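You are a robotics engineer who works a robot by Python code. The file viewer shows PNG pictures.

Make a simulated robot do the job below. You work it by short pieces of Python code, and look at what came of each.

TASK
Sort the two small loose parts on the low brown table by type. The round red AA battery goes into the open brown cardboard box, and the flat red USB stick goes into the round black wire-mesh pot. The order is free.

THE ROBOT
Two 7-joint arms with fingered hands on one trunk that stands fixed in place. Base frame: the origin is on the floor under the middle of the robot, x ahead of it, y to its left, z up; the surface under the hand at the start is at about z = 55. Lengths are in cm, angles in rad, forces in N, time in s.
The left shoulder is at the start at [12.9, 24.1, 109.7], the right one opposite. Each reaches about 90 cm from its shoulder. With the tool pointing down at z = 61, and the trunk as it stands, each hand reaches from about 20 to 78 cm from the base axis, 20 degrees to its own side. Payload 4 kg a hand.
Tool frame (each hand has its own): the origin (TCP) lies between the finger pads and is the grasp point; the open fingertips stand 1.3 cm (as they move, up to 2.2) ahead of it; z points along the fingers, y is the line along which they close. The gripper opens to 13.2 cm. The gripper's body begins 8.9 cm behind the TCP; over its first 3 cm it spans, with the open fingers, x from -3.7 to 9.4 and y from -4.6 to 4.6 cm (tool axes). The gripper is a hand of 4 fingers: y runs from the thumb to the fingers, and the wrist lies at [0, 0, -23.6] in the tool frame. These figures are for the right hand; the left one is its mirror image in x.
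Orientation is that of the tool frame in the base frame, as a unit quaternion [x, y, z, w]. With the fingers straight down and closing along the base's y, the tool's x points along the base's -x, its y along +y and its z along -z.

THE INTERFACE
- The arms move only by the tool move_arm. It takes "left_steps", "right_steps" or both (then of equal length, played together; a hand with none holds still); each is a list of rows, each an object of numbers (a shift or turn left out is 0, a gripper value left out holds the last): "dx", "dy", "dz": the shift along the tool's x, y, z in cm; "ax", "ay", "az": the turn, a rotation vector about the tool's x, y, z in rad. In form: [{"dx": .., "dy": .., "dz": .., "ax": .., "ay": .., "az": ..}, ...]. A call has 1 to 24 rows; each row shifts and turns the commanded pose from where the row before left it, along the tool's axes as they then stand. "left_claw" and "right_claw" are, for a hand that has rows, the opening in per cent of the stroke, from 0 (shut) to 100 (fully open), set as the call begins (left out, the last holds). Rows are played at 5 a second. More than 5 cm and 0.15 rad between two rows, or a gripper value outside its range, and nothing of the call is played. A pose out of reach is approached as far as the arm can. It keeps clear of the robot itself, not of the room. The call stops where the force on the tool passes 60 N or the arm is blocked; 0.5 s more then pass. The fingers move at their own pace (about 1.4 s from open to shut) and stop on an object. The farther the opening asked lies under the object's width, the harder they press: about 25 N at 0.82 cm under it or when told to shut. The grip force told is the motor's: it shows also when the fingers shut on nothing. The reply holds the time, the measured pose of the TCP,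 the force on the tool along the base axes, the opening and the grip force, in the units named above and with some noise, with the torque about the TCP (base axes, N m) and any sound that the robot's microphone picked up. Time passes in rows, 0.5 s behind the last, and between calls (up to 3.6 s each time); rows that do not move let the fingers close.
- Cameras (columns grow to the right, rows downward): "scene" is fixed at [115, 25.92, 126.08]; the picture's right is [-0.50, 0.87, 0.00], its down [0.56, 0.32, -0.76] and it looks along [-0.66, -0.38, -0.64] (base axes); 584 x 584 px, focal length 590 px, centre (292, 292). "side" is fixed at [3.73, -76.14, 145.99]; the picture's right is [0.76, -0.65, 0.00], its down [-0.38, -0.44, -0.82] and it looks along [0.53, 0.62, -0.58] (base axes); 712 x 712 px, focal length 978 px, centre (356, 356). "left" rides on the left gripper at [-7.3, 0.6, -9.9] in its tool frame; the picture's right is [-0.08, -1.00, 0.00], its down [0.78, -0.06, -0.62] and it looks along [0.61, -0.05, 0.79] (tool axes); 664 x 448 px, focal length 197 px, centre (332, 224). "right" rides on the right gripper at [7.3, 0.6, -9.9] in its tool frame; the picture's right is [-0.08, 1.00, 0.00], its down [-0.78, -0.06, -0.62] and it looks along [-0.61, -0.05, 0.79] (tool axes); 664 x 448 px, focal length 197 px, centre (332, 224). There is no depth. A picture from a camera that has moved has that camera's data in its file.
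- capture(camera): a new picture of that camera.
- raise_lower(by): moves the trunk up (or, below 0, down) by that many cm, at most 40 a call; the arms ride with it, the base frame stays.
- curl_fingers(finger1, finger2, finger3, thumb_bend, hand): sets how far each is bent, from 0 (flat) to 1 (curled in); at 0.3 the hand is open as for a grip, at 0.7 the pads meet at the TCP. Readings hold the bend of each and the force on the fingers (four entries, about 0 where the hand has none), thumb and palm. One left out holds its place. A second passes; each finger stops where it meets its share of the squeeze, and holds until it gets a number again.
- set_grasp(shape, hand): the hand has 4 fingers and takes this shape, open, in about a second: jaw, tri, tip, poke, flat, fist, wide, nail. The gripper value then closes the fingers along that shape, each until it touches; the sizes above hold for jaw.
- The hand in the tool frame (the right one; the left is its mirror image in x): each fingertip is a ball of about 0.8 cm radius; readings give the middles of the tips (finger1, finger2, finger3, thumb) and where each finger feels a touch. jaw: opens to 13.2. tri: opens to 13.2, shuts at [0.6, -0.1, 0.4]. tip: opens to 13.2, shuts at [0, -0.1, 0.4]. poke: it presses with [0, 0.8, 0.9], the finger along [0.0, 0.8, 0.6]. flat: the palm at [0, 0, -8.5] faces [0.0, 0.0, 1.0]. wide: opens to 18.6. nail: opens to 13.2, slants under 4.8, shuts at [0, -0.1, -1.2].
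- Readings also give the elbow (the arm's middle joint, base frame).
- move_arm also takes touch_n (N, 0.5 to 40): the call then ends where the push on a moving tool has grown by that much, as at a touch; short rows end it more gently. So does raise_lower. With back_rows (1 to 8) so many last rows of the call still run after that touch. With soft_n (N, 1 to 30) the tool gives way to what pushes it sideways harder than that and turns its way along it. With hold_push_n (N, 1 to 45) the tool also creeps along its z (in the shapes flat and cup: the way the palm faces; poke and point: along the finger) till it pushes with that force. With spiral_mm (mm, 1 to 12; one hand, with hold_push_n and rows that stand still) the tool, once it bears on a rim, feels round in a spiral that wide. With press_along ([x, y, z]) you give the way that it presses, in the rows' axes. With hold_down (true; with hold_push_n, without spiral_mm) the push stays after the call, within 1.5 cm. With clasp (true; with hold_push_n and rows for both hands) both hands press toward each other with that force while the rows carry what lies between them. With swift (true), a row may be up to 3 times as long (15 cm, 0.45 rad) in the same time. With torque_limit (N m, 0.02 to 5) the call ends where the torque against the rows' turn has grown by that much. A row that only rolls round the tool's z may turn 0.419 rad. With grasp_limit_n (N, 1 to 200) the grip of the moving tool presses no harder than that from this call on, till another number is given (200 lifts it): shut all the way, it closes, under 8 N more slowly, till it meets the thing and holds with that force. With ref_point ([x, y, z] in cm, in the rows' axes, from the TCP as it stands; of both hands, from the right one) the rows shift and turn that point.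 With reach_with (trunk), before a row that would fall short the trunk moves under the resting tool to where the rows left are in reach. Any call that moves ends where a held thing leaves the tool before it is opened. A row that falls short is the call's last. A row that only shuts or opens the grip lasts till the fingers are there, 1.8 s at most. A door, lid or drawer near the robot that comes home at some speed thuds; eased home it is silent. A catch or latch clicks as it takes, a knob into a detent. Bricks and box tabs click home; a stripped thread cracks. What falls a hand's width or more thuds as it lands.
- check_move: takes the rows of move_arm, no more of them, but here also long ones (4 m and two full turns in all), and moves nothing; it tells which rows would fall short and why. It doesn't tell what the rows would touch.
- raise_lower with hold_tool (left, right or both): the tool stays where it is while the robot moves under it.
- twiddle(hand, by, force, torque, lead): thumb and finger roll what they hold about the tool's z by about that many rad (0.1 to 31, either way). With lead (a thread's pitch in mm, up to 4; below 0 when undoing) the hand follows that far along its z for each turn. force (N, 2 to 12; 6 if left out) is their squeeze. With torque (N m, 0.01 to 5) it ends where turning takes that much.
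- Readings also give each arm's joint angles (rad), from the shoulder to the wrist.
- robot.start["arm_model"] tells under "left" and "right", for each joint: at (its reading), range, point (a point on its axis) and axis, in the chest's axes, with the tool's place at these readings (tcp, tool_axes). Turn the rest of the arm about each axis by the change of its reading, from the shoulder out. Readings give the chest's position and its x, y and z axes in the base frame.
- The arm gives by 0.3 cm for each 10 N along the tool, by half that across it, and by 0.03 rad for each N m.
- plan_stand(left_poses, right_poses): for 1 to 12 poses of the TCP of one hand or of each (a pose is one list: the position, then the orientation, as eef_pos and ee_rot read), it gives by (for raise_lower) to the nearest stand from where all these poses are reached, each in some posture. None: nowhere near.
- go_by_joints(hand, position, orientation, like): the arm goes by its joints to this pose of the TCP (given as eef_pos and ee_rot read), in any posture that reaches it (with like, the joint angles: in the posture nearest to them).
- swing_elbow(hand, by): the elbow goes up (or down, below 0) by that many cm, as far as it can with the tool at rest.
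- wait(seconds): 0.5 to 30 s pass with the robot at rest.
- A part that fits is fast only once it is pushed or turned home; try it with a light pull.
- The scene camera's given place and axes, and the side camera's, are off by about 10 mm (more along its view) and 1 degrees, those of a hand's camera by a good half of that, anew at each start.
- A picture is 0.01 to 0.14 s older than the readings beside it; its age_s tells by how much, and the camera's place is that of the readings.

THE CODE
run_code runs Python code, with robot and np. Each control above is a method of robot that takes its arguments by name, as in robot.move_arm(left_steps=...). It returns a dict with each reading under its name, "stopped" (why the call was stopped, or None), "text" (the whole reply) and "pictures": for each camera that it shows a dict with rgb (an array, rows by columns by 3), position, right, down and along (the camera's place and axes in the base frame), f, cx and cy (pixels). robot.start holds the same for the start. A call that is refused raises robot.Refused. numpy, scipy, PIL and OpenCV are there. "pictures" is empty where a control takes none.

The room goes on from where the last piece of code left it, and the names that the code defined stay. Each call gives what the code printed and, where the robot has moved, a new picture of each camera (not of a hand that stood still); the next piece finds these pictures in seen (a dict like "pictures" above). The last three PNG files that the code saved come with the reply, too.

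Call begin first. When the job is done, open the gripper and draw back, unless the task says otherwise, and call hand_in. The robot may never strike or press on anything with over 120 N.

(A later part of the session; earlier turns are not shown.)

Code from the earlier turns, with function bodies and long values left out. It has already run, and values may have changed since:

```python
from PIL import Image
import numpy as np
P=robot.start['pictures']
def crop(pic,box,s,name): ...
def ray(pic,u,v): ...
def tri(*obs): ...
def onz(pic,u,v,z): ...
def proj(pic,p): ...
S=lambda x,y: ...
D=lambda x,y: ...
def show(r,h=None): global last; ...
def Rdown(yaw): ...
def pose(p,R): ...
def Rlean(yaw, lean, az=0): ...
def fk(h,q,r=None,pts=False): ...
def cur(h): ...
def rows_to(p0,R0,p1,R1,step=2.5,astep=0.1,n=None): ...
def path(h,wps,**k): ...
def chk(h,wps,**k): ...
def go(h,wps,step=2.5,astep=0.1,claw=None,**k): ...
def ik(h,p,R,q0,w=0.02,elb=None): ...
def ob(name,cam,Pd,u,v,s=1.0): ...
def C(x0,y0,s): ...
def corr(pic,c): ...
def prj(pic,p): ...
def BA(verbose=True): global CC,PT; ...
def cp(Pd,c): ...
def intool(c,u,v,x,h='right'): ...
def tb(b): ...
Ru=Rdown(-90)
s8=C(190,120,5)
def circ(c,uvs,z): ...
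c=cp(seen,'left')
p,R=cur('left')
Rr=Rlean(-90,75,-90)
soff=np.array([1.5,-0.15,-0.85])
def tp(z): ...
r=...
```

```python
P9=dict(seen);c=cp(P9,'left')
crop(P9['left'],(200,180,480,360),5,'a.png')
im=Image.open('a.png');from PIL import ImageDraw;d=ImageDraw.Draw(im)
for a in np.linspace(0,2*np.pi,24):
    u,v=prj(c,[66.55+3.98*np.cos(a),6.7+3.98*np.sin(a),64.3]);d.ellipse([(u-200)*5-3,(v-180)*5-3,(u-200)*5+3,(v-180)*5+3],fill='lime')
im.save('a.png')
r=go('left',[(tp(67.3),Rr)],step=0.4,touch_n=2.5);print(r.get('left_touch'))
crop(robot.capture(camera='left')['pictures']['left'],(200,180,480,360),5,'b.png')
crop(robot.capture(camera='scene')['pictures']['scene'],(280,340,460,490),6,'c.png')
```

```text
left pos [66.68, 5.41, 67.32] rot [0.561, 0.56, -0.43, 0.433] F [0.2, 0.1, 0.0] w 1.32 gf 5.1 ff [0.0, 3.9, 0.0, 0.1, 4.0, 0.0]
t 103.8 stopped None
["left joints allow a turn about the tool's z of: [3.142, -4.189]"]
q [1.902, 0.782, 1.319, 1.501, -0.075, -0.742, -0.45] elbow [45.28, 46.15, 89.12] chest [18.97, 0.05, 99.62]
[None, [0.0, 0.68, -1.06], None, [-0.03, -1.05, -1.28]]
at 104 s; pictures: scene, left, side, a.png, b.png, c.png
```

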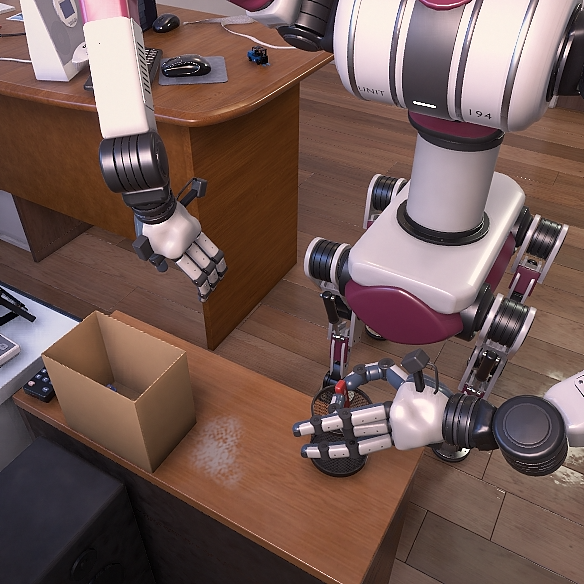

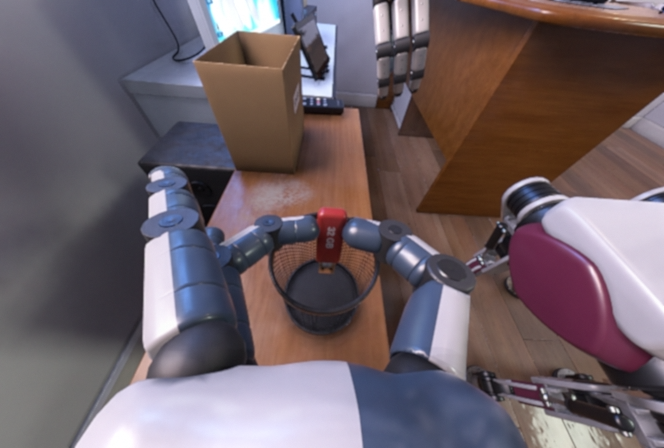

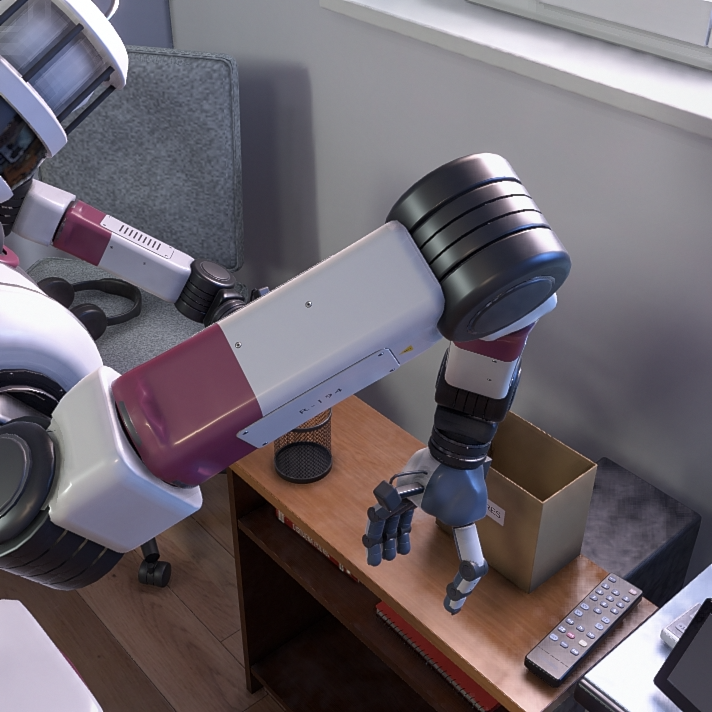

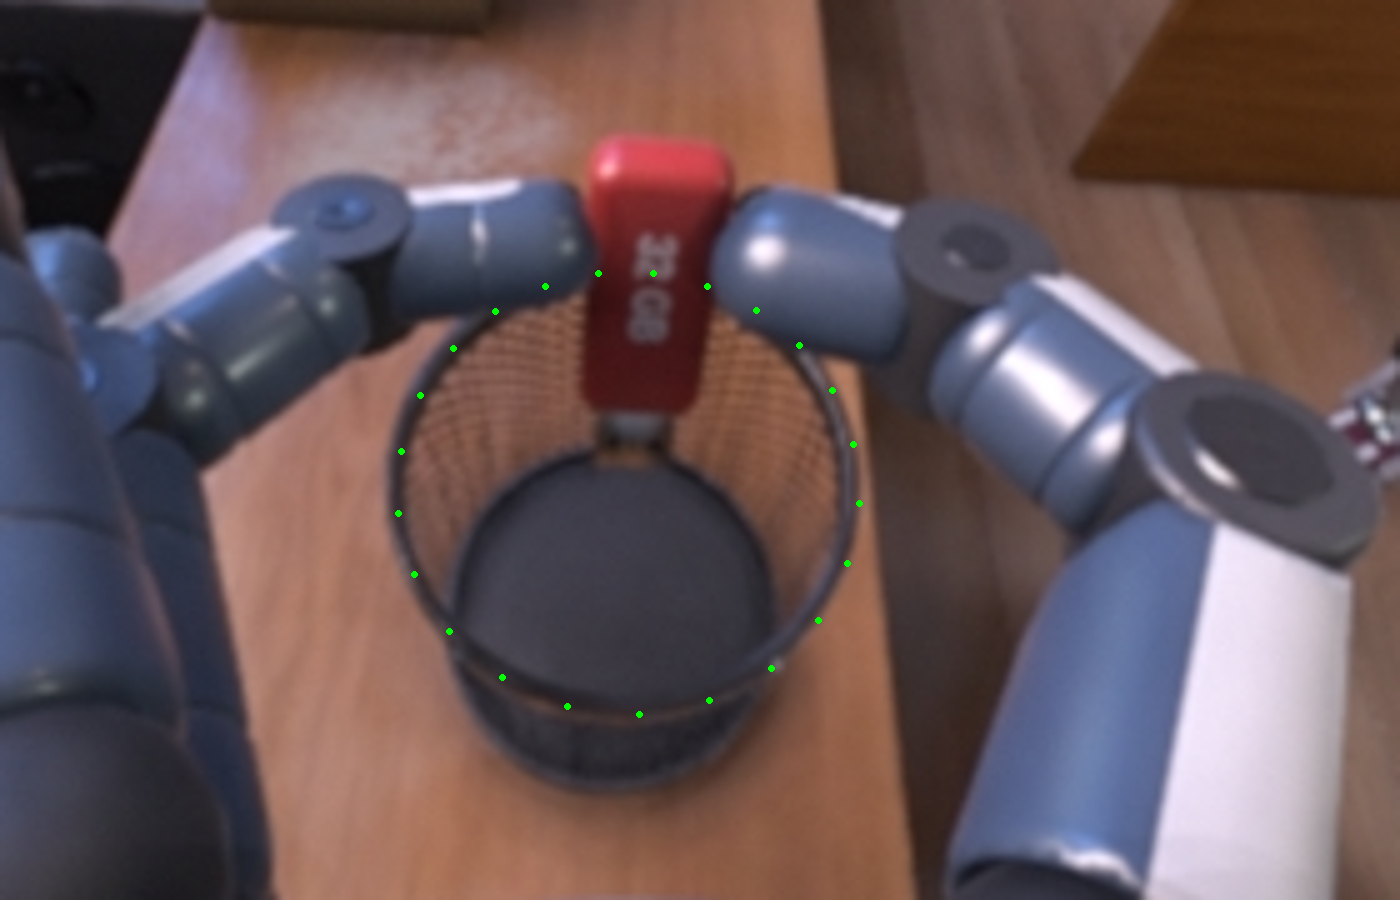

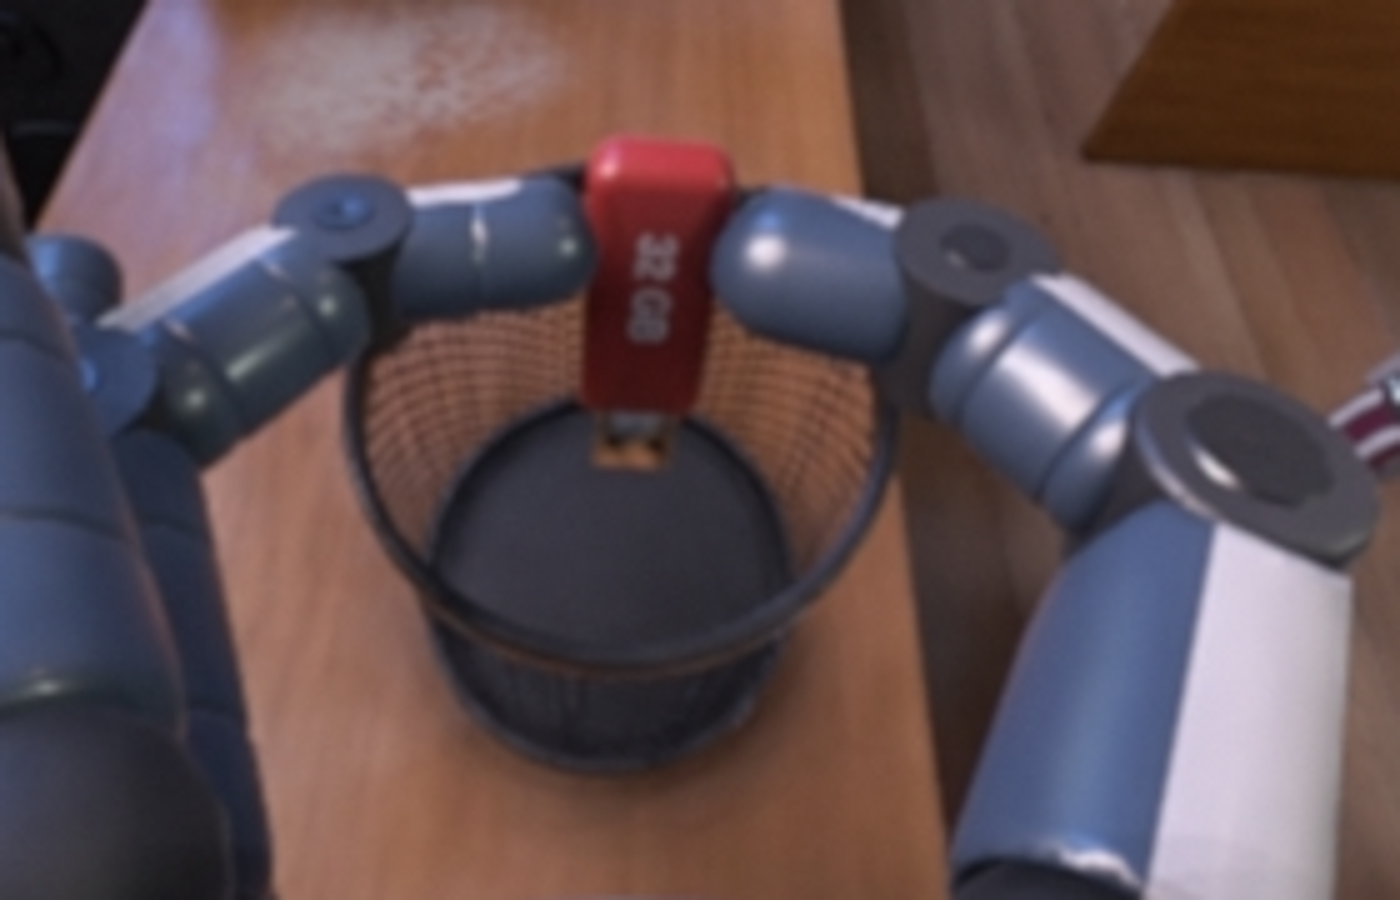

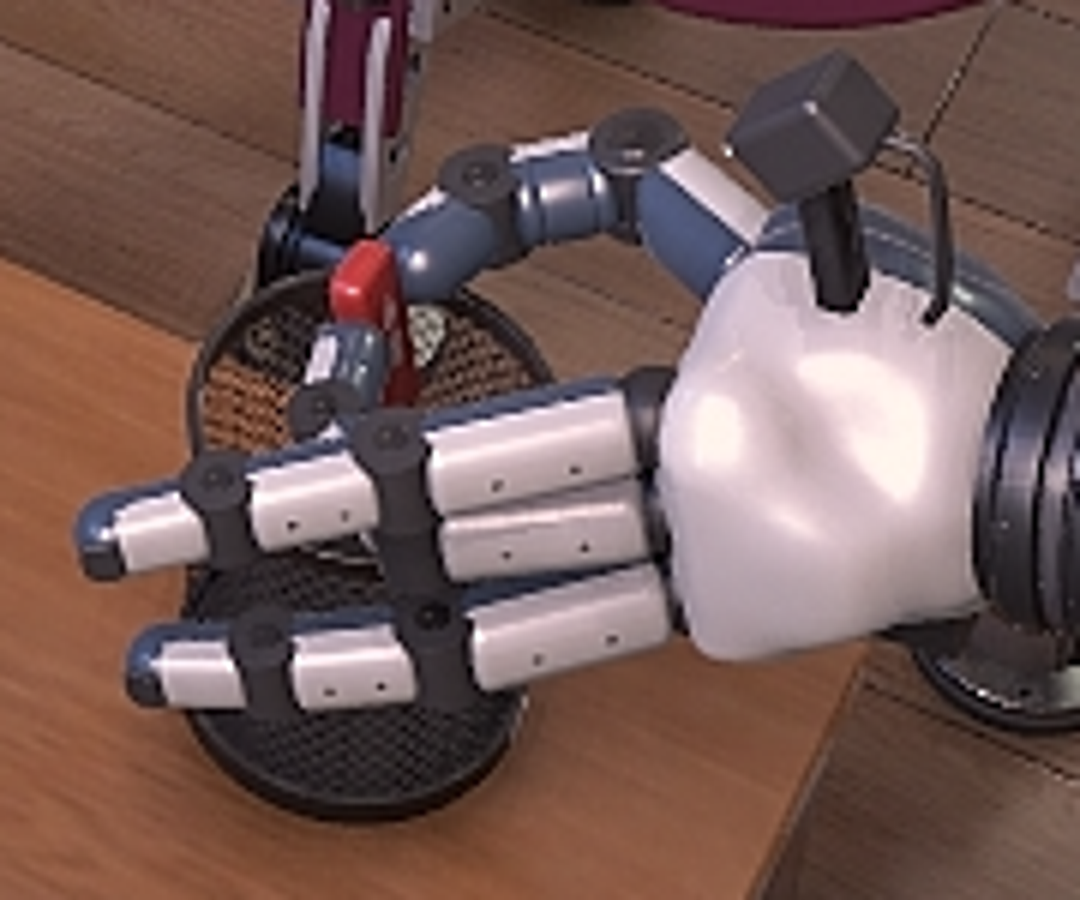

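```python
r=go('left',[(tp(65.75),Rr)],step=0.15,touch_n=2.0);print(r.get('left_touch'))
crop(robot.capture(camera='left')['pictures']['left'],(200,180,480,360),4,'a.png')
if r['stopped']:
    p,R=cur('left');r=go('left',[(p+[0,0,0.25],R)])
r=robot.move_arm(left_steps=[{}]*6,left_claw=23);show(r,'left');print([l for l in r['text'].split('\n') if not l.startswith(('left_','right_'))],r.get('left_touch'))
crop(robot.capture(camera='left')['pictures']['left'],(200,180,480,360),4,'b.png')
p,R=cur('left');r=go('left',[(p+[0,0,5],R)],step=0.8,touch_n=4)
```

```text
left pos [66.59, 5.54, 65.84] rot [0.561, 0.563, -0.431, 0.428] F [0.8, -0.2, -0.5] w 1.32 gf 4.9 ff [0.0, 4.1, 0.0, 0.1, 4.0, 0.0]
t 106.3 stopped None
["left joints allow a turn about the tool's z of: [3.142, -4.189]"]
q [1.862, 0.768, 1.34, 1.466, -0.091, -0.756, -0.456] elbow [45.04, 46.06, 88.2] chest [18.98, 0.05, 99.61]
[None, [-0.09, 0.67, -1.06], None, [-0.01, -1.05, -1.19]]
left pos [66.59, 5.54, 65.84] rot [0.561, 0.562, -0.431, 0.428] F [-0.3, 0.0, 0.1] w 2.96 gf 0.0 ff [0.1, 0.0, 0.0, 0.0, 0.0, 0.1]
t 108.7 stopped None
['time_s: 108.7', "left joints allow a turn about the tool's z of: [3.142, -4.189]", 'trunk travel left (down, up): [-0.6, 34.5]', 'chest position: [18.98, 0.05, 99.61]', 'chest axes: [[0.7884, 0.0, -0.6152], [0.0, 1.0, 0.0], [0.6152, 0.0, 0.7884]]'] None
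left pos [66.57, 5.69, 70.78] rot [0.561, 0.563, -0.431, 0.428] F [0.3, 0.3, 0.0] w 2.96 gf 0.1 ff [0.1, 0.0, 0.1, 0.1, 0.0, 0.0]
t 111.2 stopped None
["left joints allow a turn about the tool's z of: [3.142, -4.189]"]
q [1.974, 0.82, 1.314, 1.574, -0.098, -0.721, -0.363] elbow [45.1, 47.16, 90.88] chest [18.98, 0.05, 99.61]
at 111 s; pictures: scene, left, side, a.png, b.png
```

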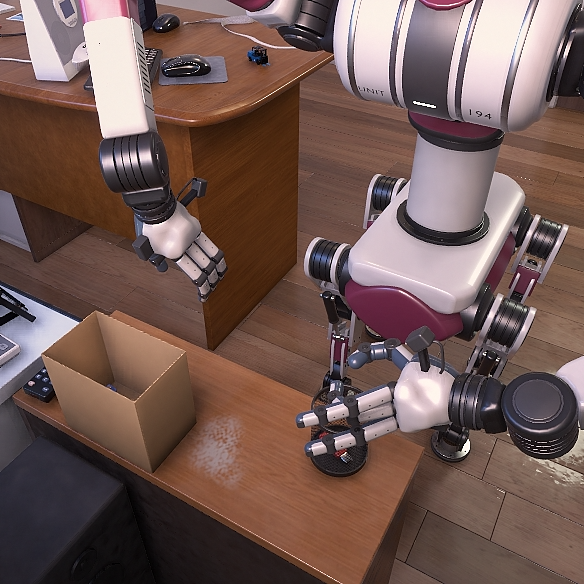

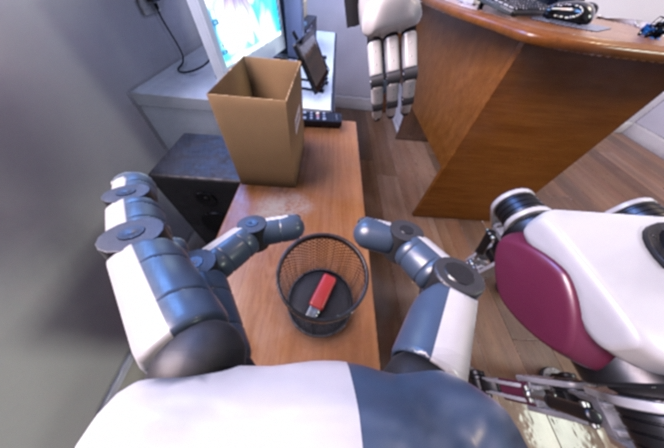

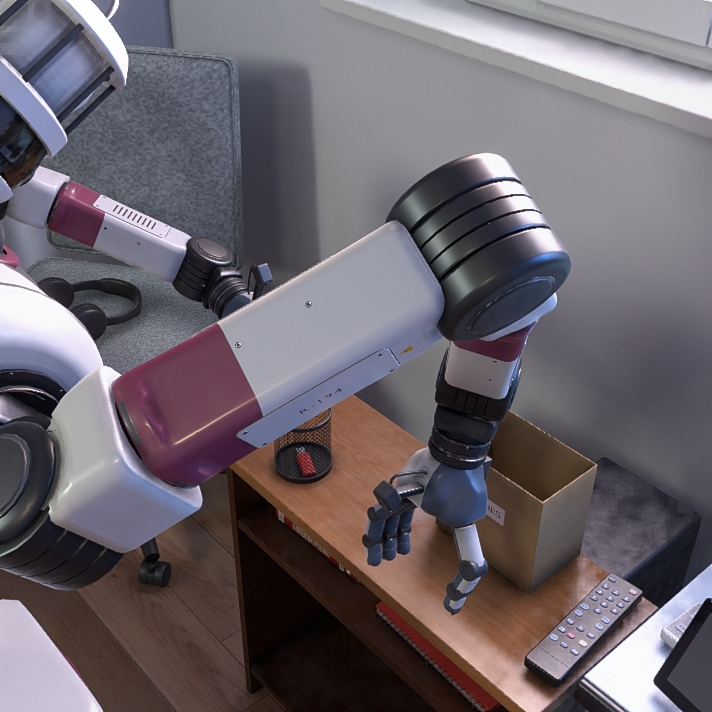

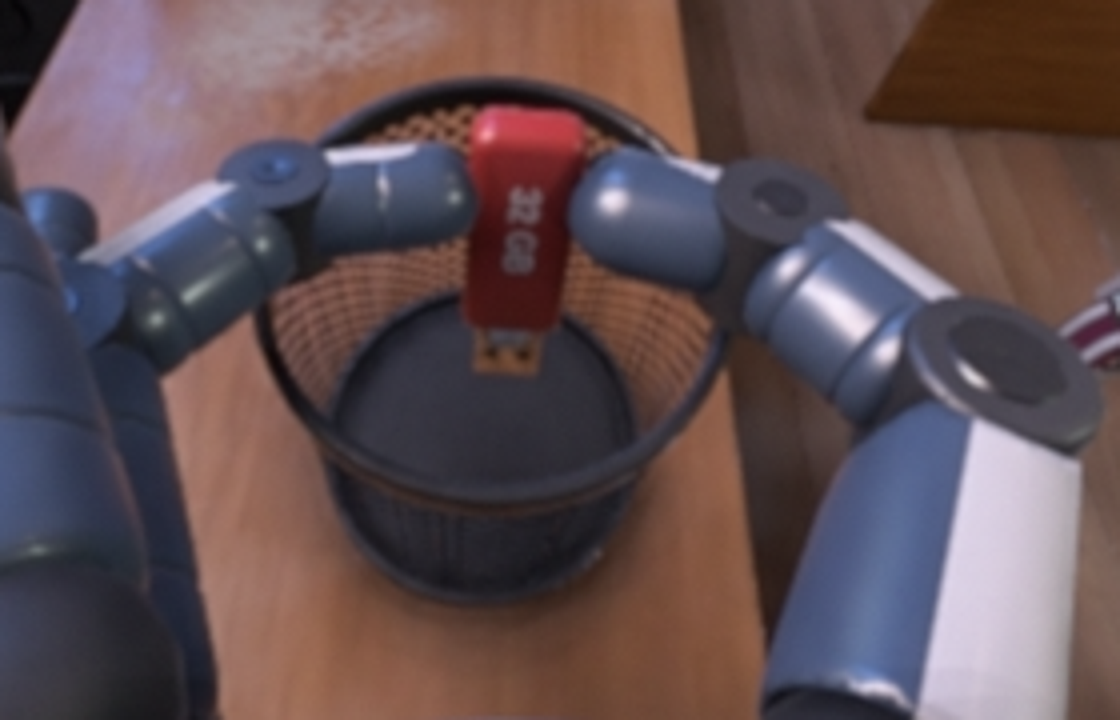

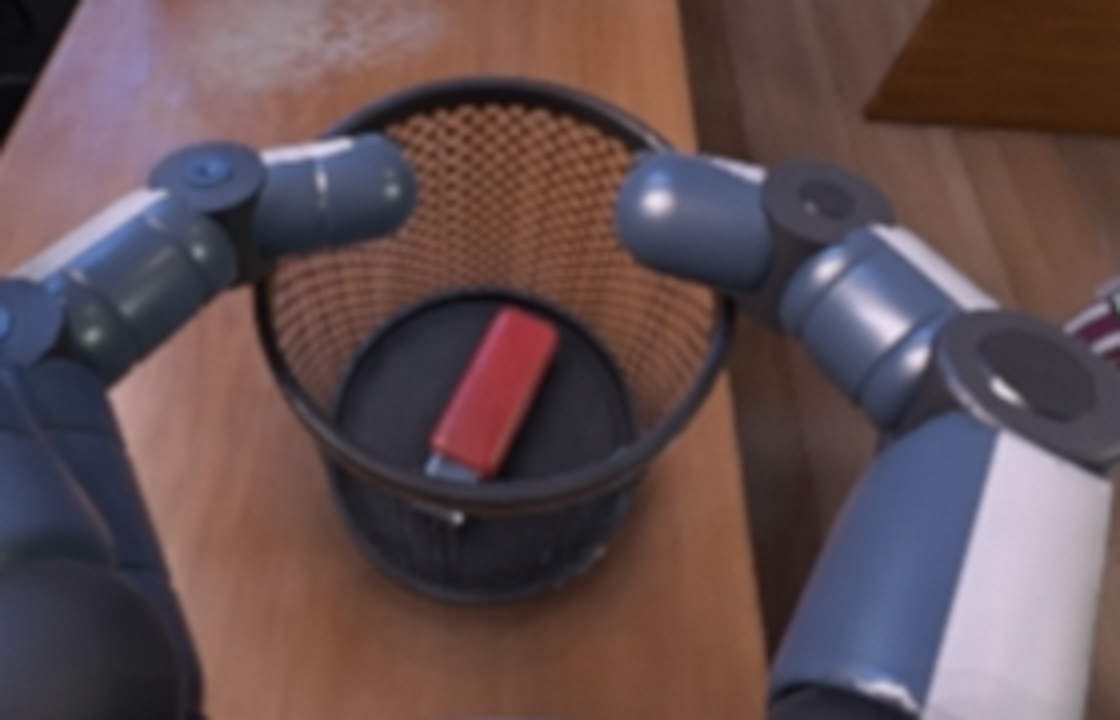

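```python
wl=[([66,9,79],Rr),([60,18,84],Rlean(-70,60,-70))]
o=chk('left',wl)
if 'every row' in o['text']:
    r=go('left',wl[:1],step=2);r=go('left',wl[1:],step=2,claw=100)
wr=[([60,-26,70],Rlean(0,-8)),([64,-25,78],Rdown(0)),([78,-21.5,78],Rdown(0))]
o=chk('right',wr)
if 'every row' in o['text']:
    r=go('right',wr,step=2,claw=100)
    crop(robot.capture(camera='right')['pictures']['right'],(200,50,470,230),4,'a.png')
    wr=[([58,-27,82],Rdown(0))]
    o=chk('right',wr)
    if 'every row' in o['text']: r=go('right',wr,step=2)
show(r)
a=P['scene']['rgb'];b=robot.capture(camera='scene')['pictures']['scene']['rgb']
Image.fromarray(np.concatenate([a[290:,:440],b[290:,:440]],1)).resize((1760,588),Image.BICUBIC).save('b.png')
```

```text
every row is in reach
left fingertips at the last pose, as now bent (base frame): [[69.7, 21.3, 86.7], [61.9, 19.5, 84.6], [68.9, 23.4, 82.7], [57.4, 18.1, 84.7]]
left pos [66.03, 8.94, 79.09] rot [0.56, 0.563, -0.431, 0.429] F [-0.7, -0.2, -0.2] w 2.96 gf 0.1 ff [0.1, 0.0, 0.1, 0.0, 0.1, 0.1]
t 112.6 stopped None
["left joints allow a turn about the tool's z of: [3.316, -4.189]"]
q [2.173, 0.955, 1.272, 1.712, -0.12, -0.759, -0.213] elbow [42.7, 50.57, 96.05] chest [18.98, 0.04, 99.61]
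left pos [60.03, 17.99, 83.86] rot [0.497, 0.707, -0.288, 0.412] F [-0.5, 0.2, 0.3] w 13.2 gf 0.1 ff [0.0, 0.0, 0.0, 0.1, 0.1, 0.0]
t 114.2 stopped None
["left joints allow a turn about the tool's z of: [3.665, -2.443]"]
q [2.737, 1.393, 0.939, 2.211, -0.803, -0.539, 0.641] elbow [28.72, 57.65, 100.68] chest [19.03, 0.04, 99.57]
every row is in reach
right fingertips at the last pose, as now bent (base frame): [[75.7, -16.8, 77.6], [78.0, -16.8, 77.5], [80.3, -16.8, 77.6], [78.0, -26.4, 77.7]]
right pos [78.02, -21.41, 78.01] rot [0.001, 1.0, -0.001, -0.002] F [-0.3, -0.2, -0.6] w 13.14 gf 0.1 ff [0.0, 0.0, 0.0, 0.0, 0.0, 0.0]
t 118.0 stopped None
["right joints allow a turn about the tool's z of: [4.712, -2.094]"]
q [2.623, 0.456, 0.981, 1.225, -1.096, -1.325, -0.962] elbow [50.96, -37.14, 108.09] chest [19.23, -0.11, 99.25]
every row is in reach
right fingertips at the last pose, as now bent (base frame): [[55.7, -19.7, 81.5], [58.0, -19.7, 81.5], [60.3, -19.7, 81.5], [58.0, -34.6, 81.5]]
right pos [58.01, -27.11, 81.85] rot [0.0, 1.0, 0.0, 0.001] F [0.2, 0.2, -0.4] w 13.14 gf 0.1 ff [0.0, 0.1, 0.1, 0.0, 0.0, 0.0]
t 120.7 stopped None
["right joints allow a turn about the tool's z of: [3.491, -2.443]"]
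q [2.656, 1.045, 1.26, 2.096, -1.353, -1.525, -0.559] elbow [38.62, -52.4, 106.56] chest [18.61, 0.04, 100.12]
left pos [59.98, 18.04, 83.85] rot [0.499, 0.706, -0.288, 0.412] F [0.9, -1.0, -0.5] w 13.2 gf 0.1 ff [0.0, 0.1, 0.0, 0.0, 0.0, 0.0]
right pos [58.01, -27.11, 81.85] rot [0.0, 1.0, 0.0, 0.001] F [0.2, 0.2, -0.4] w 13.14 gf 0.1 ff [0.0, 0.1, 0.1, 0.0, 0.0, 0.0]
t 120.7 stopped None
at 121 s; pictures: scene, right, left, side, a.png, b.png
```

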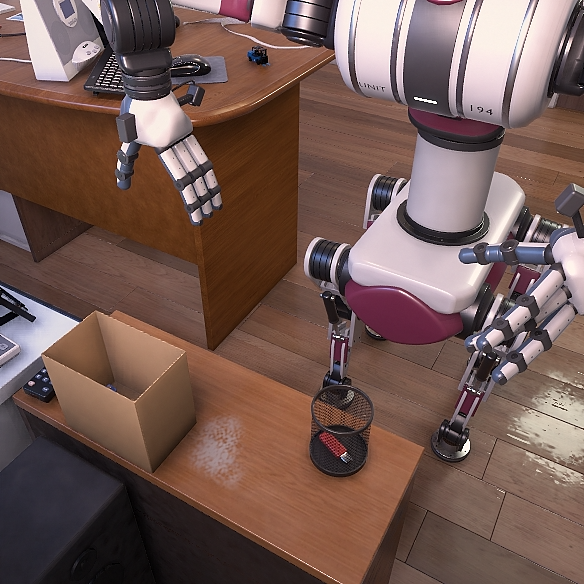

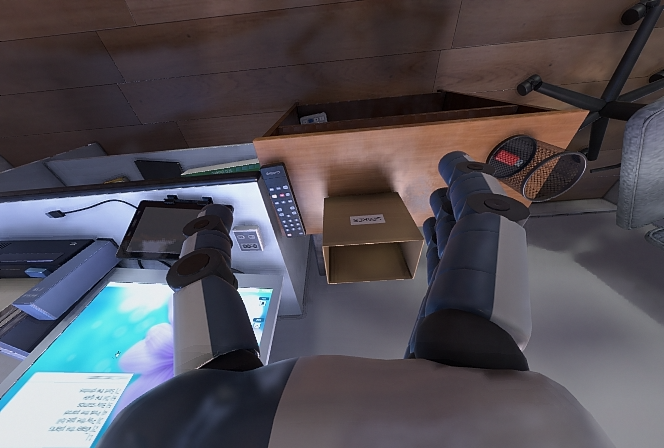

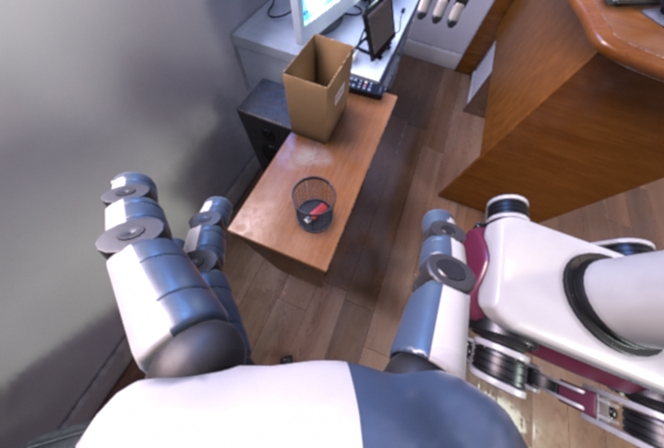

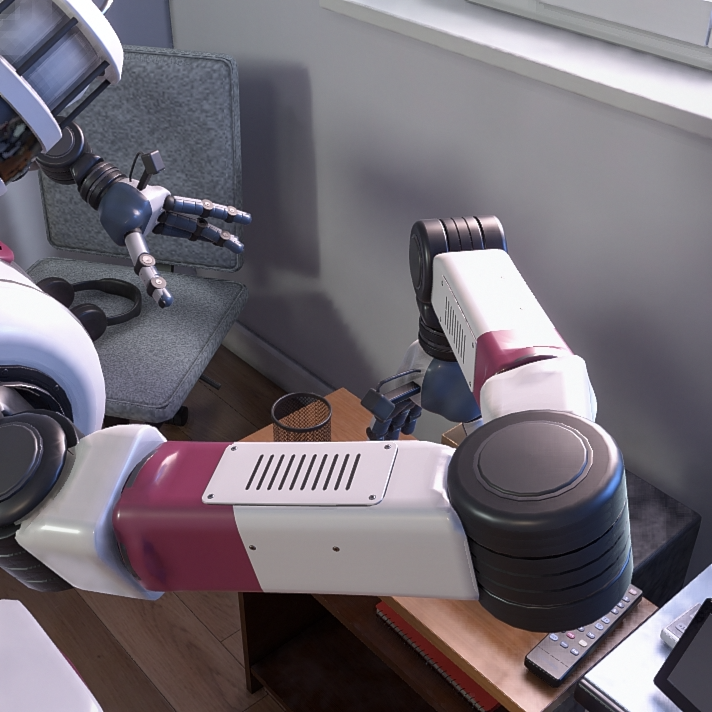

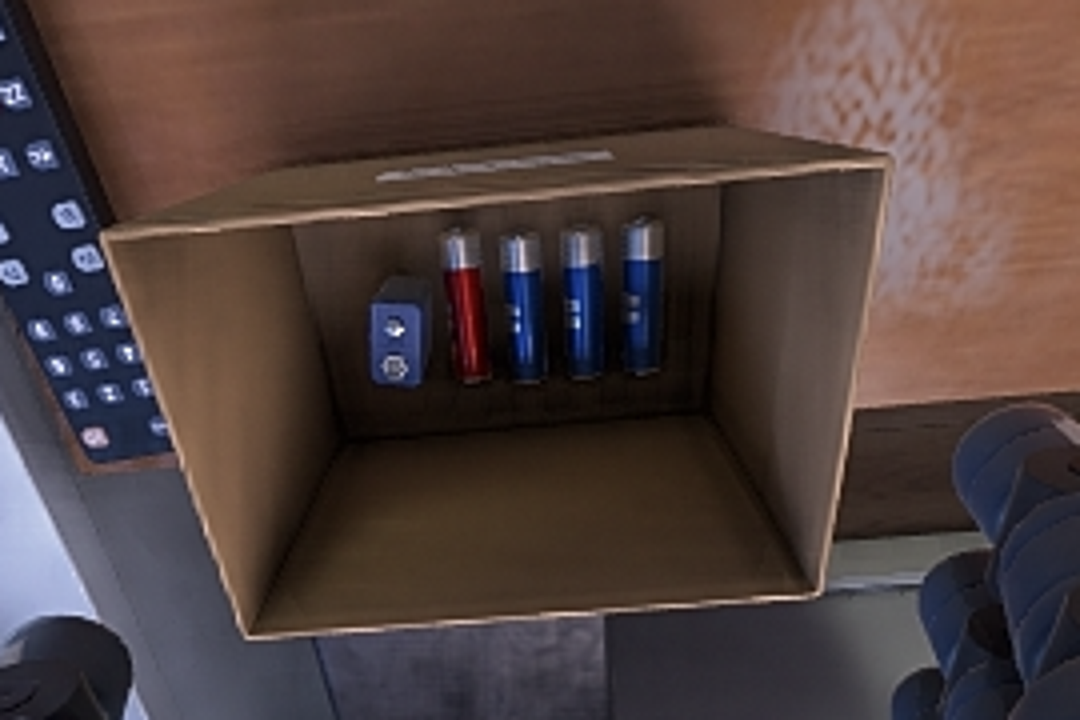

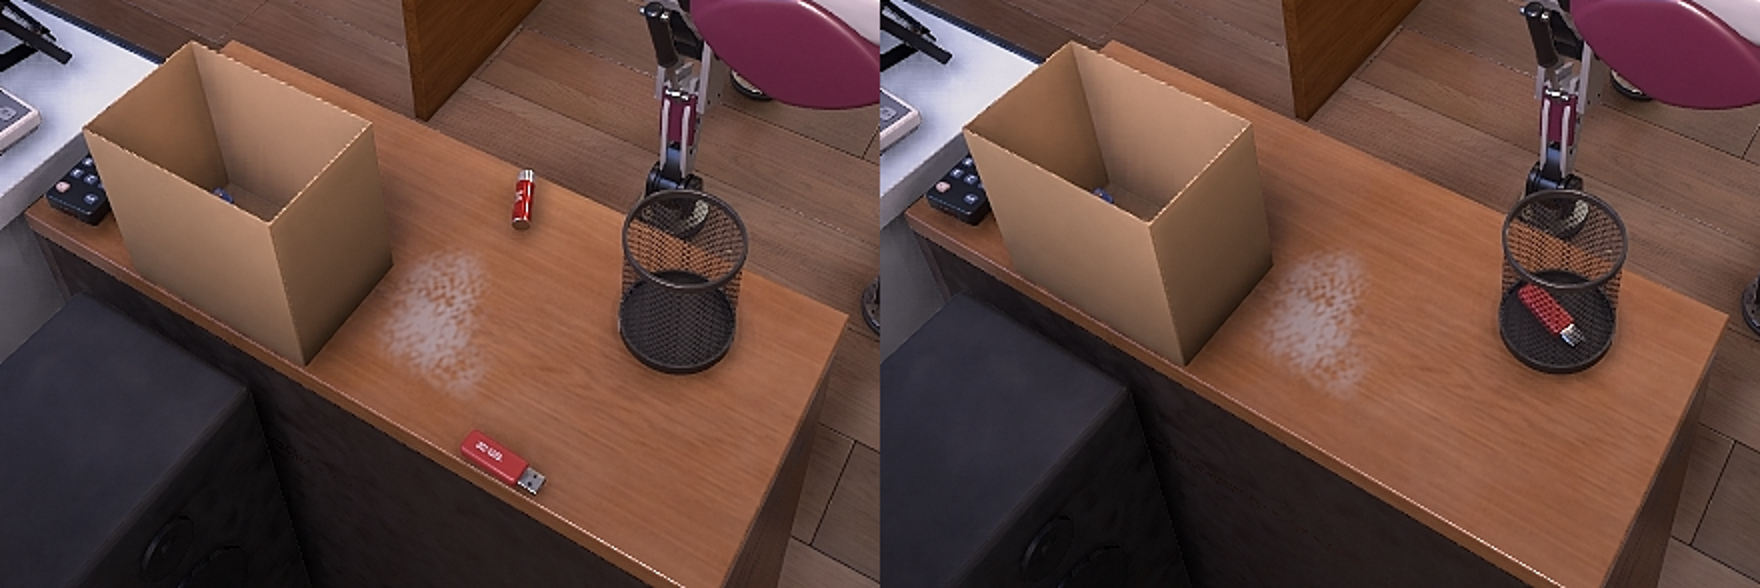

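Request:
hand_in()

```text
Handed in.
```

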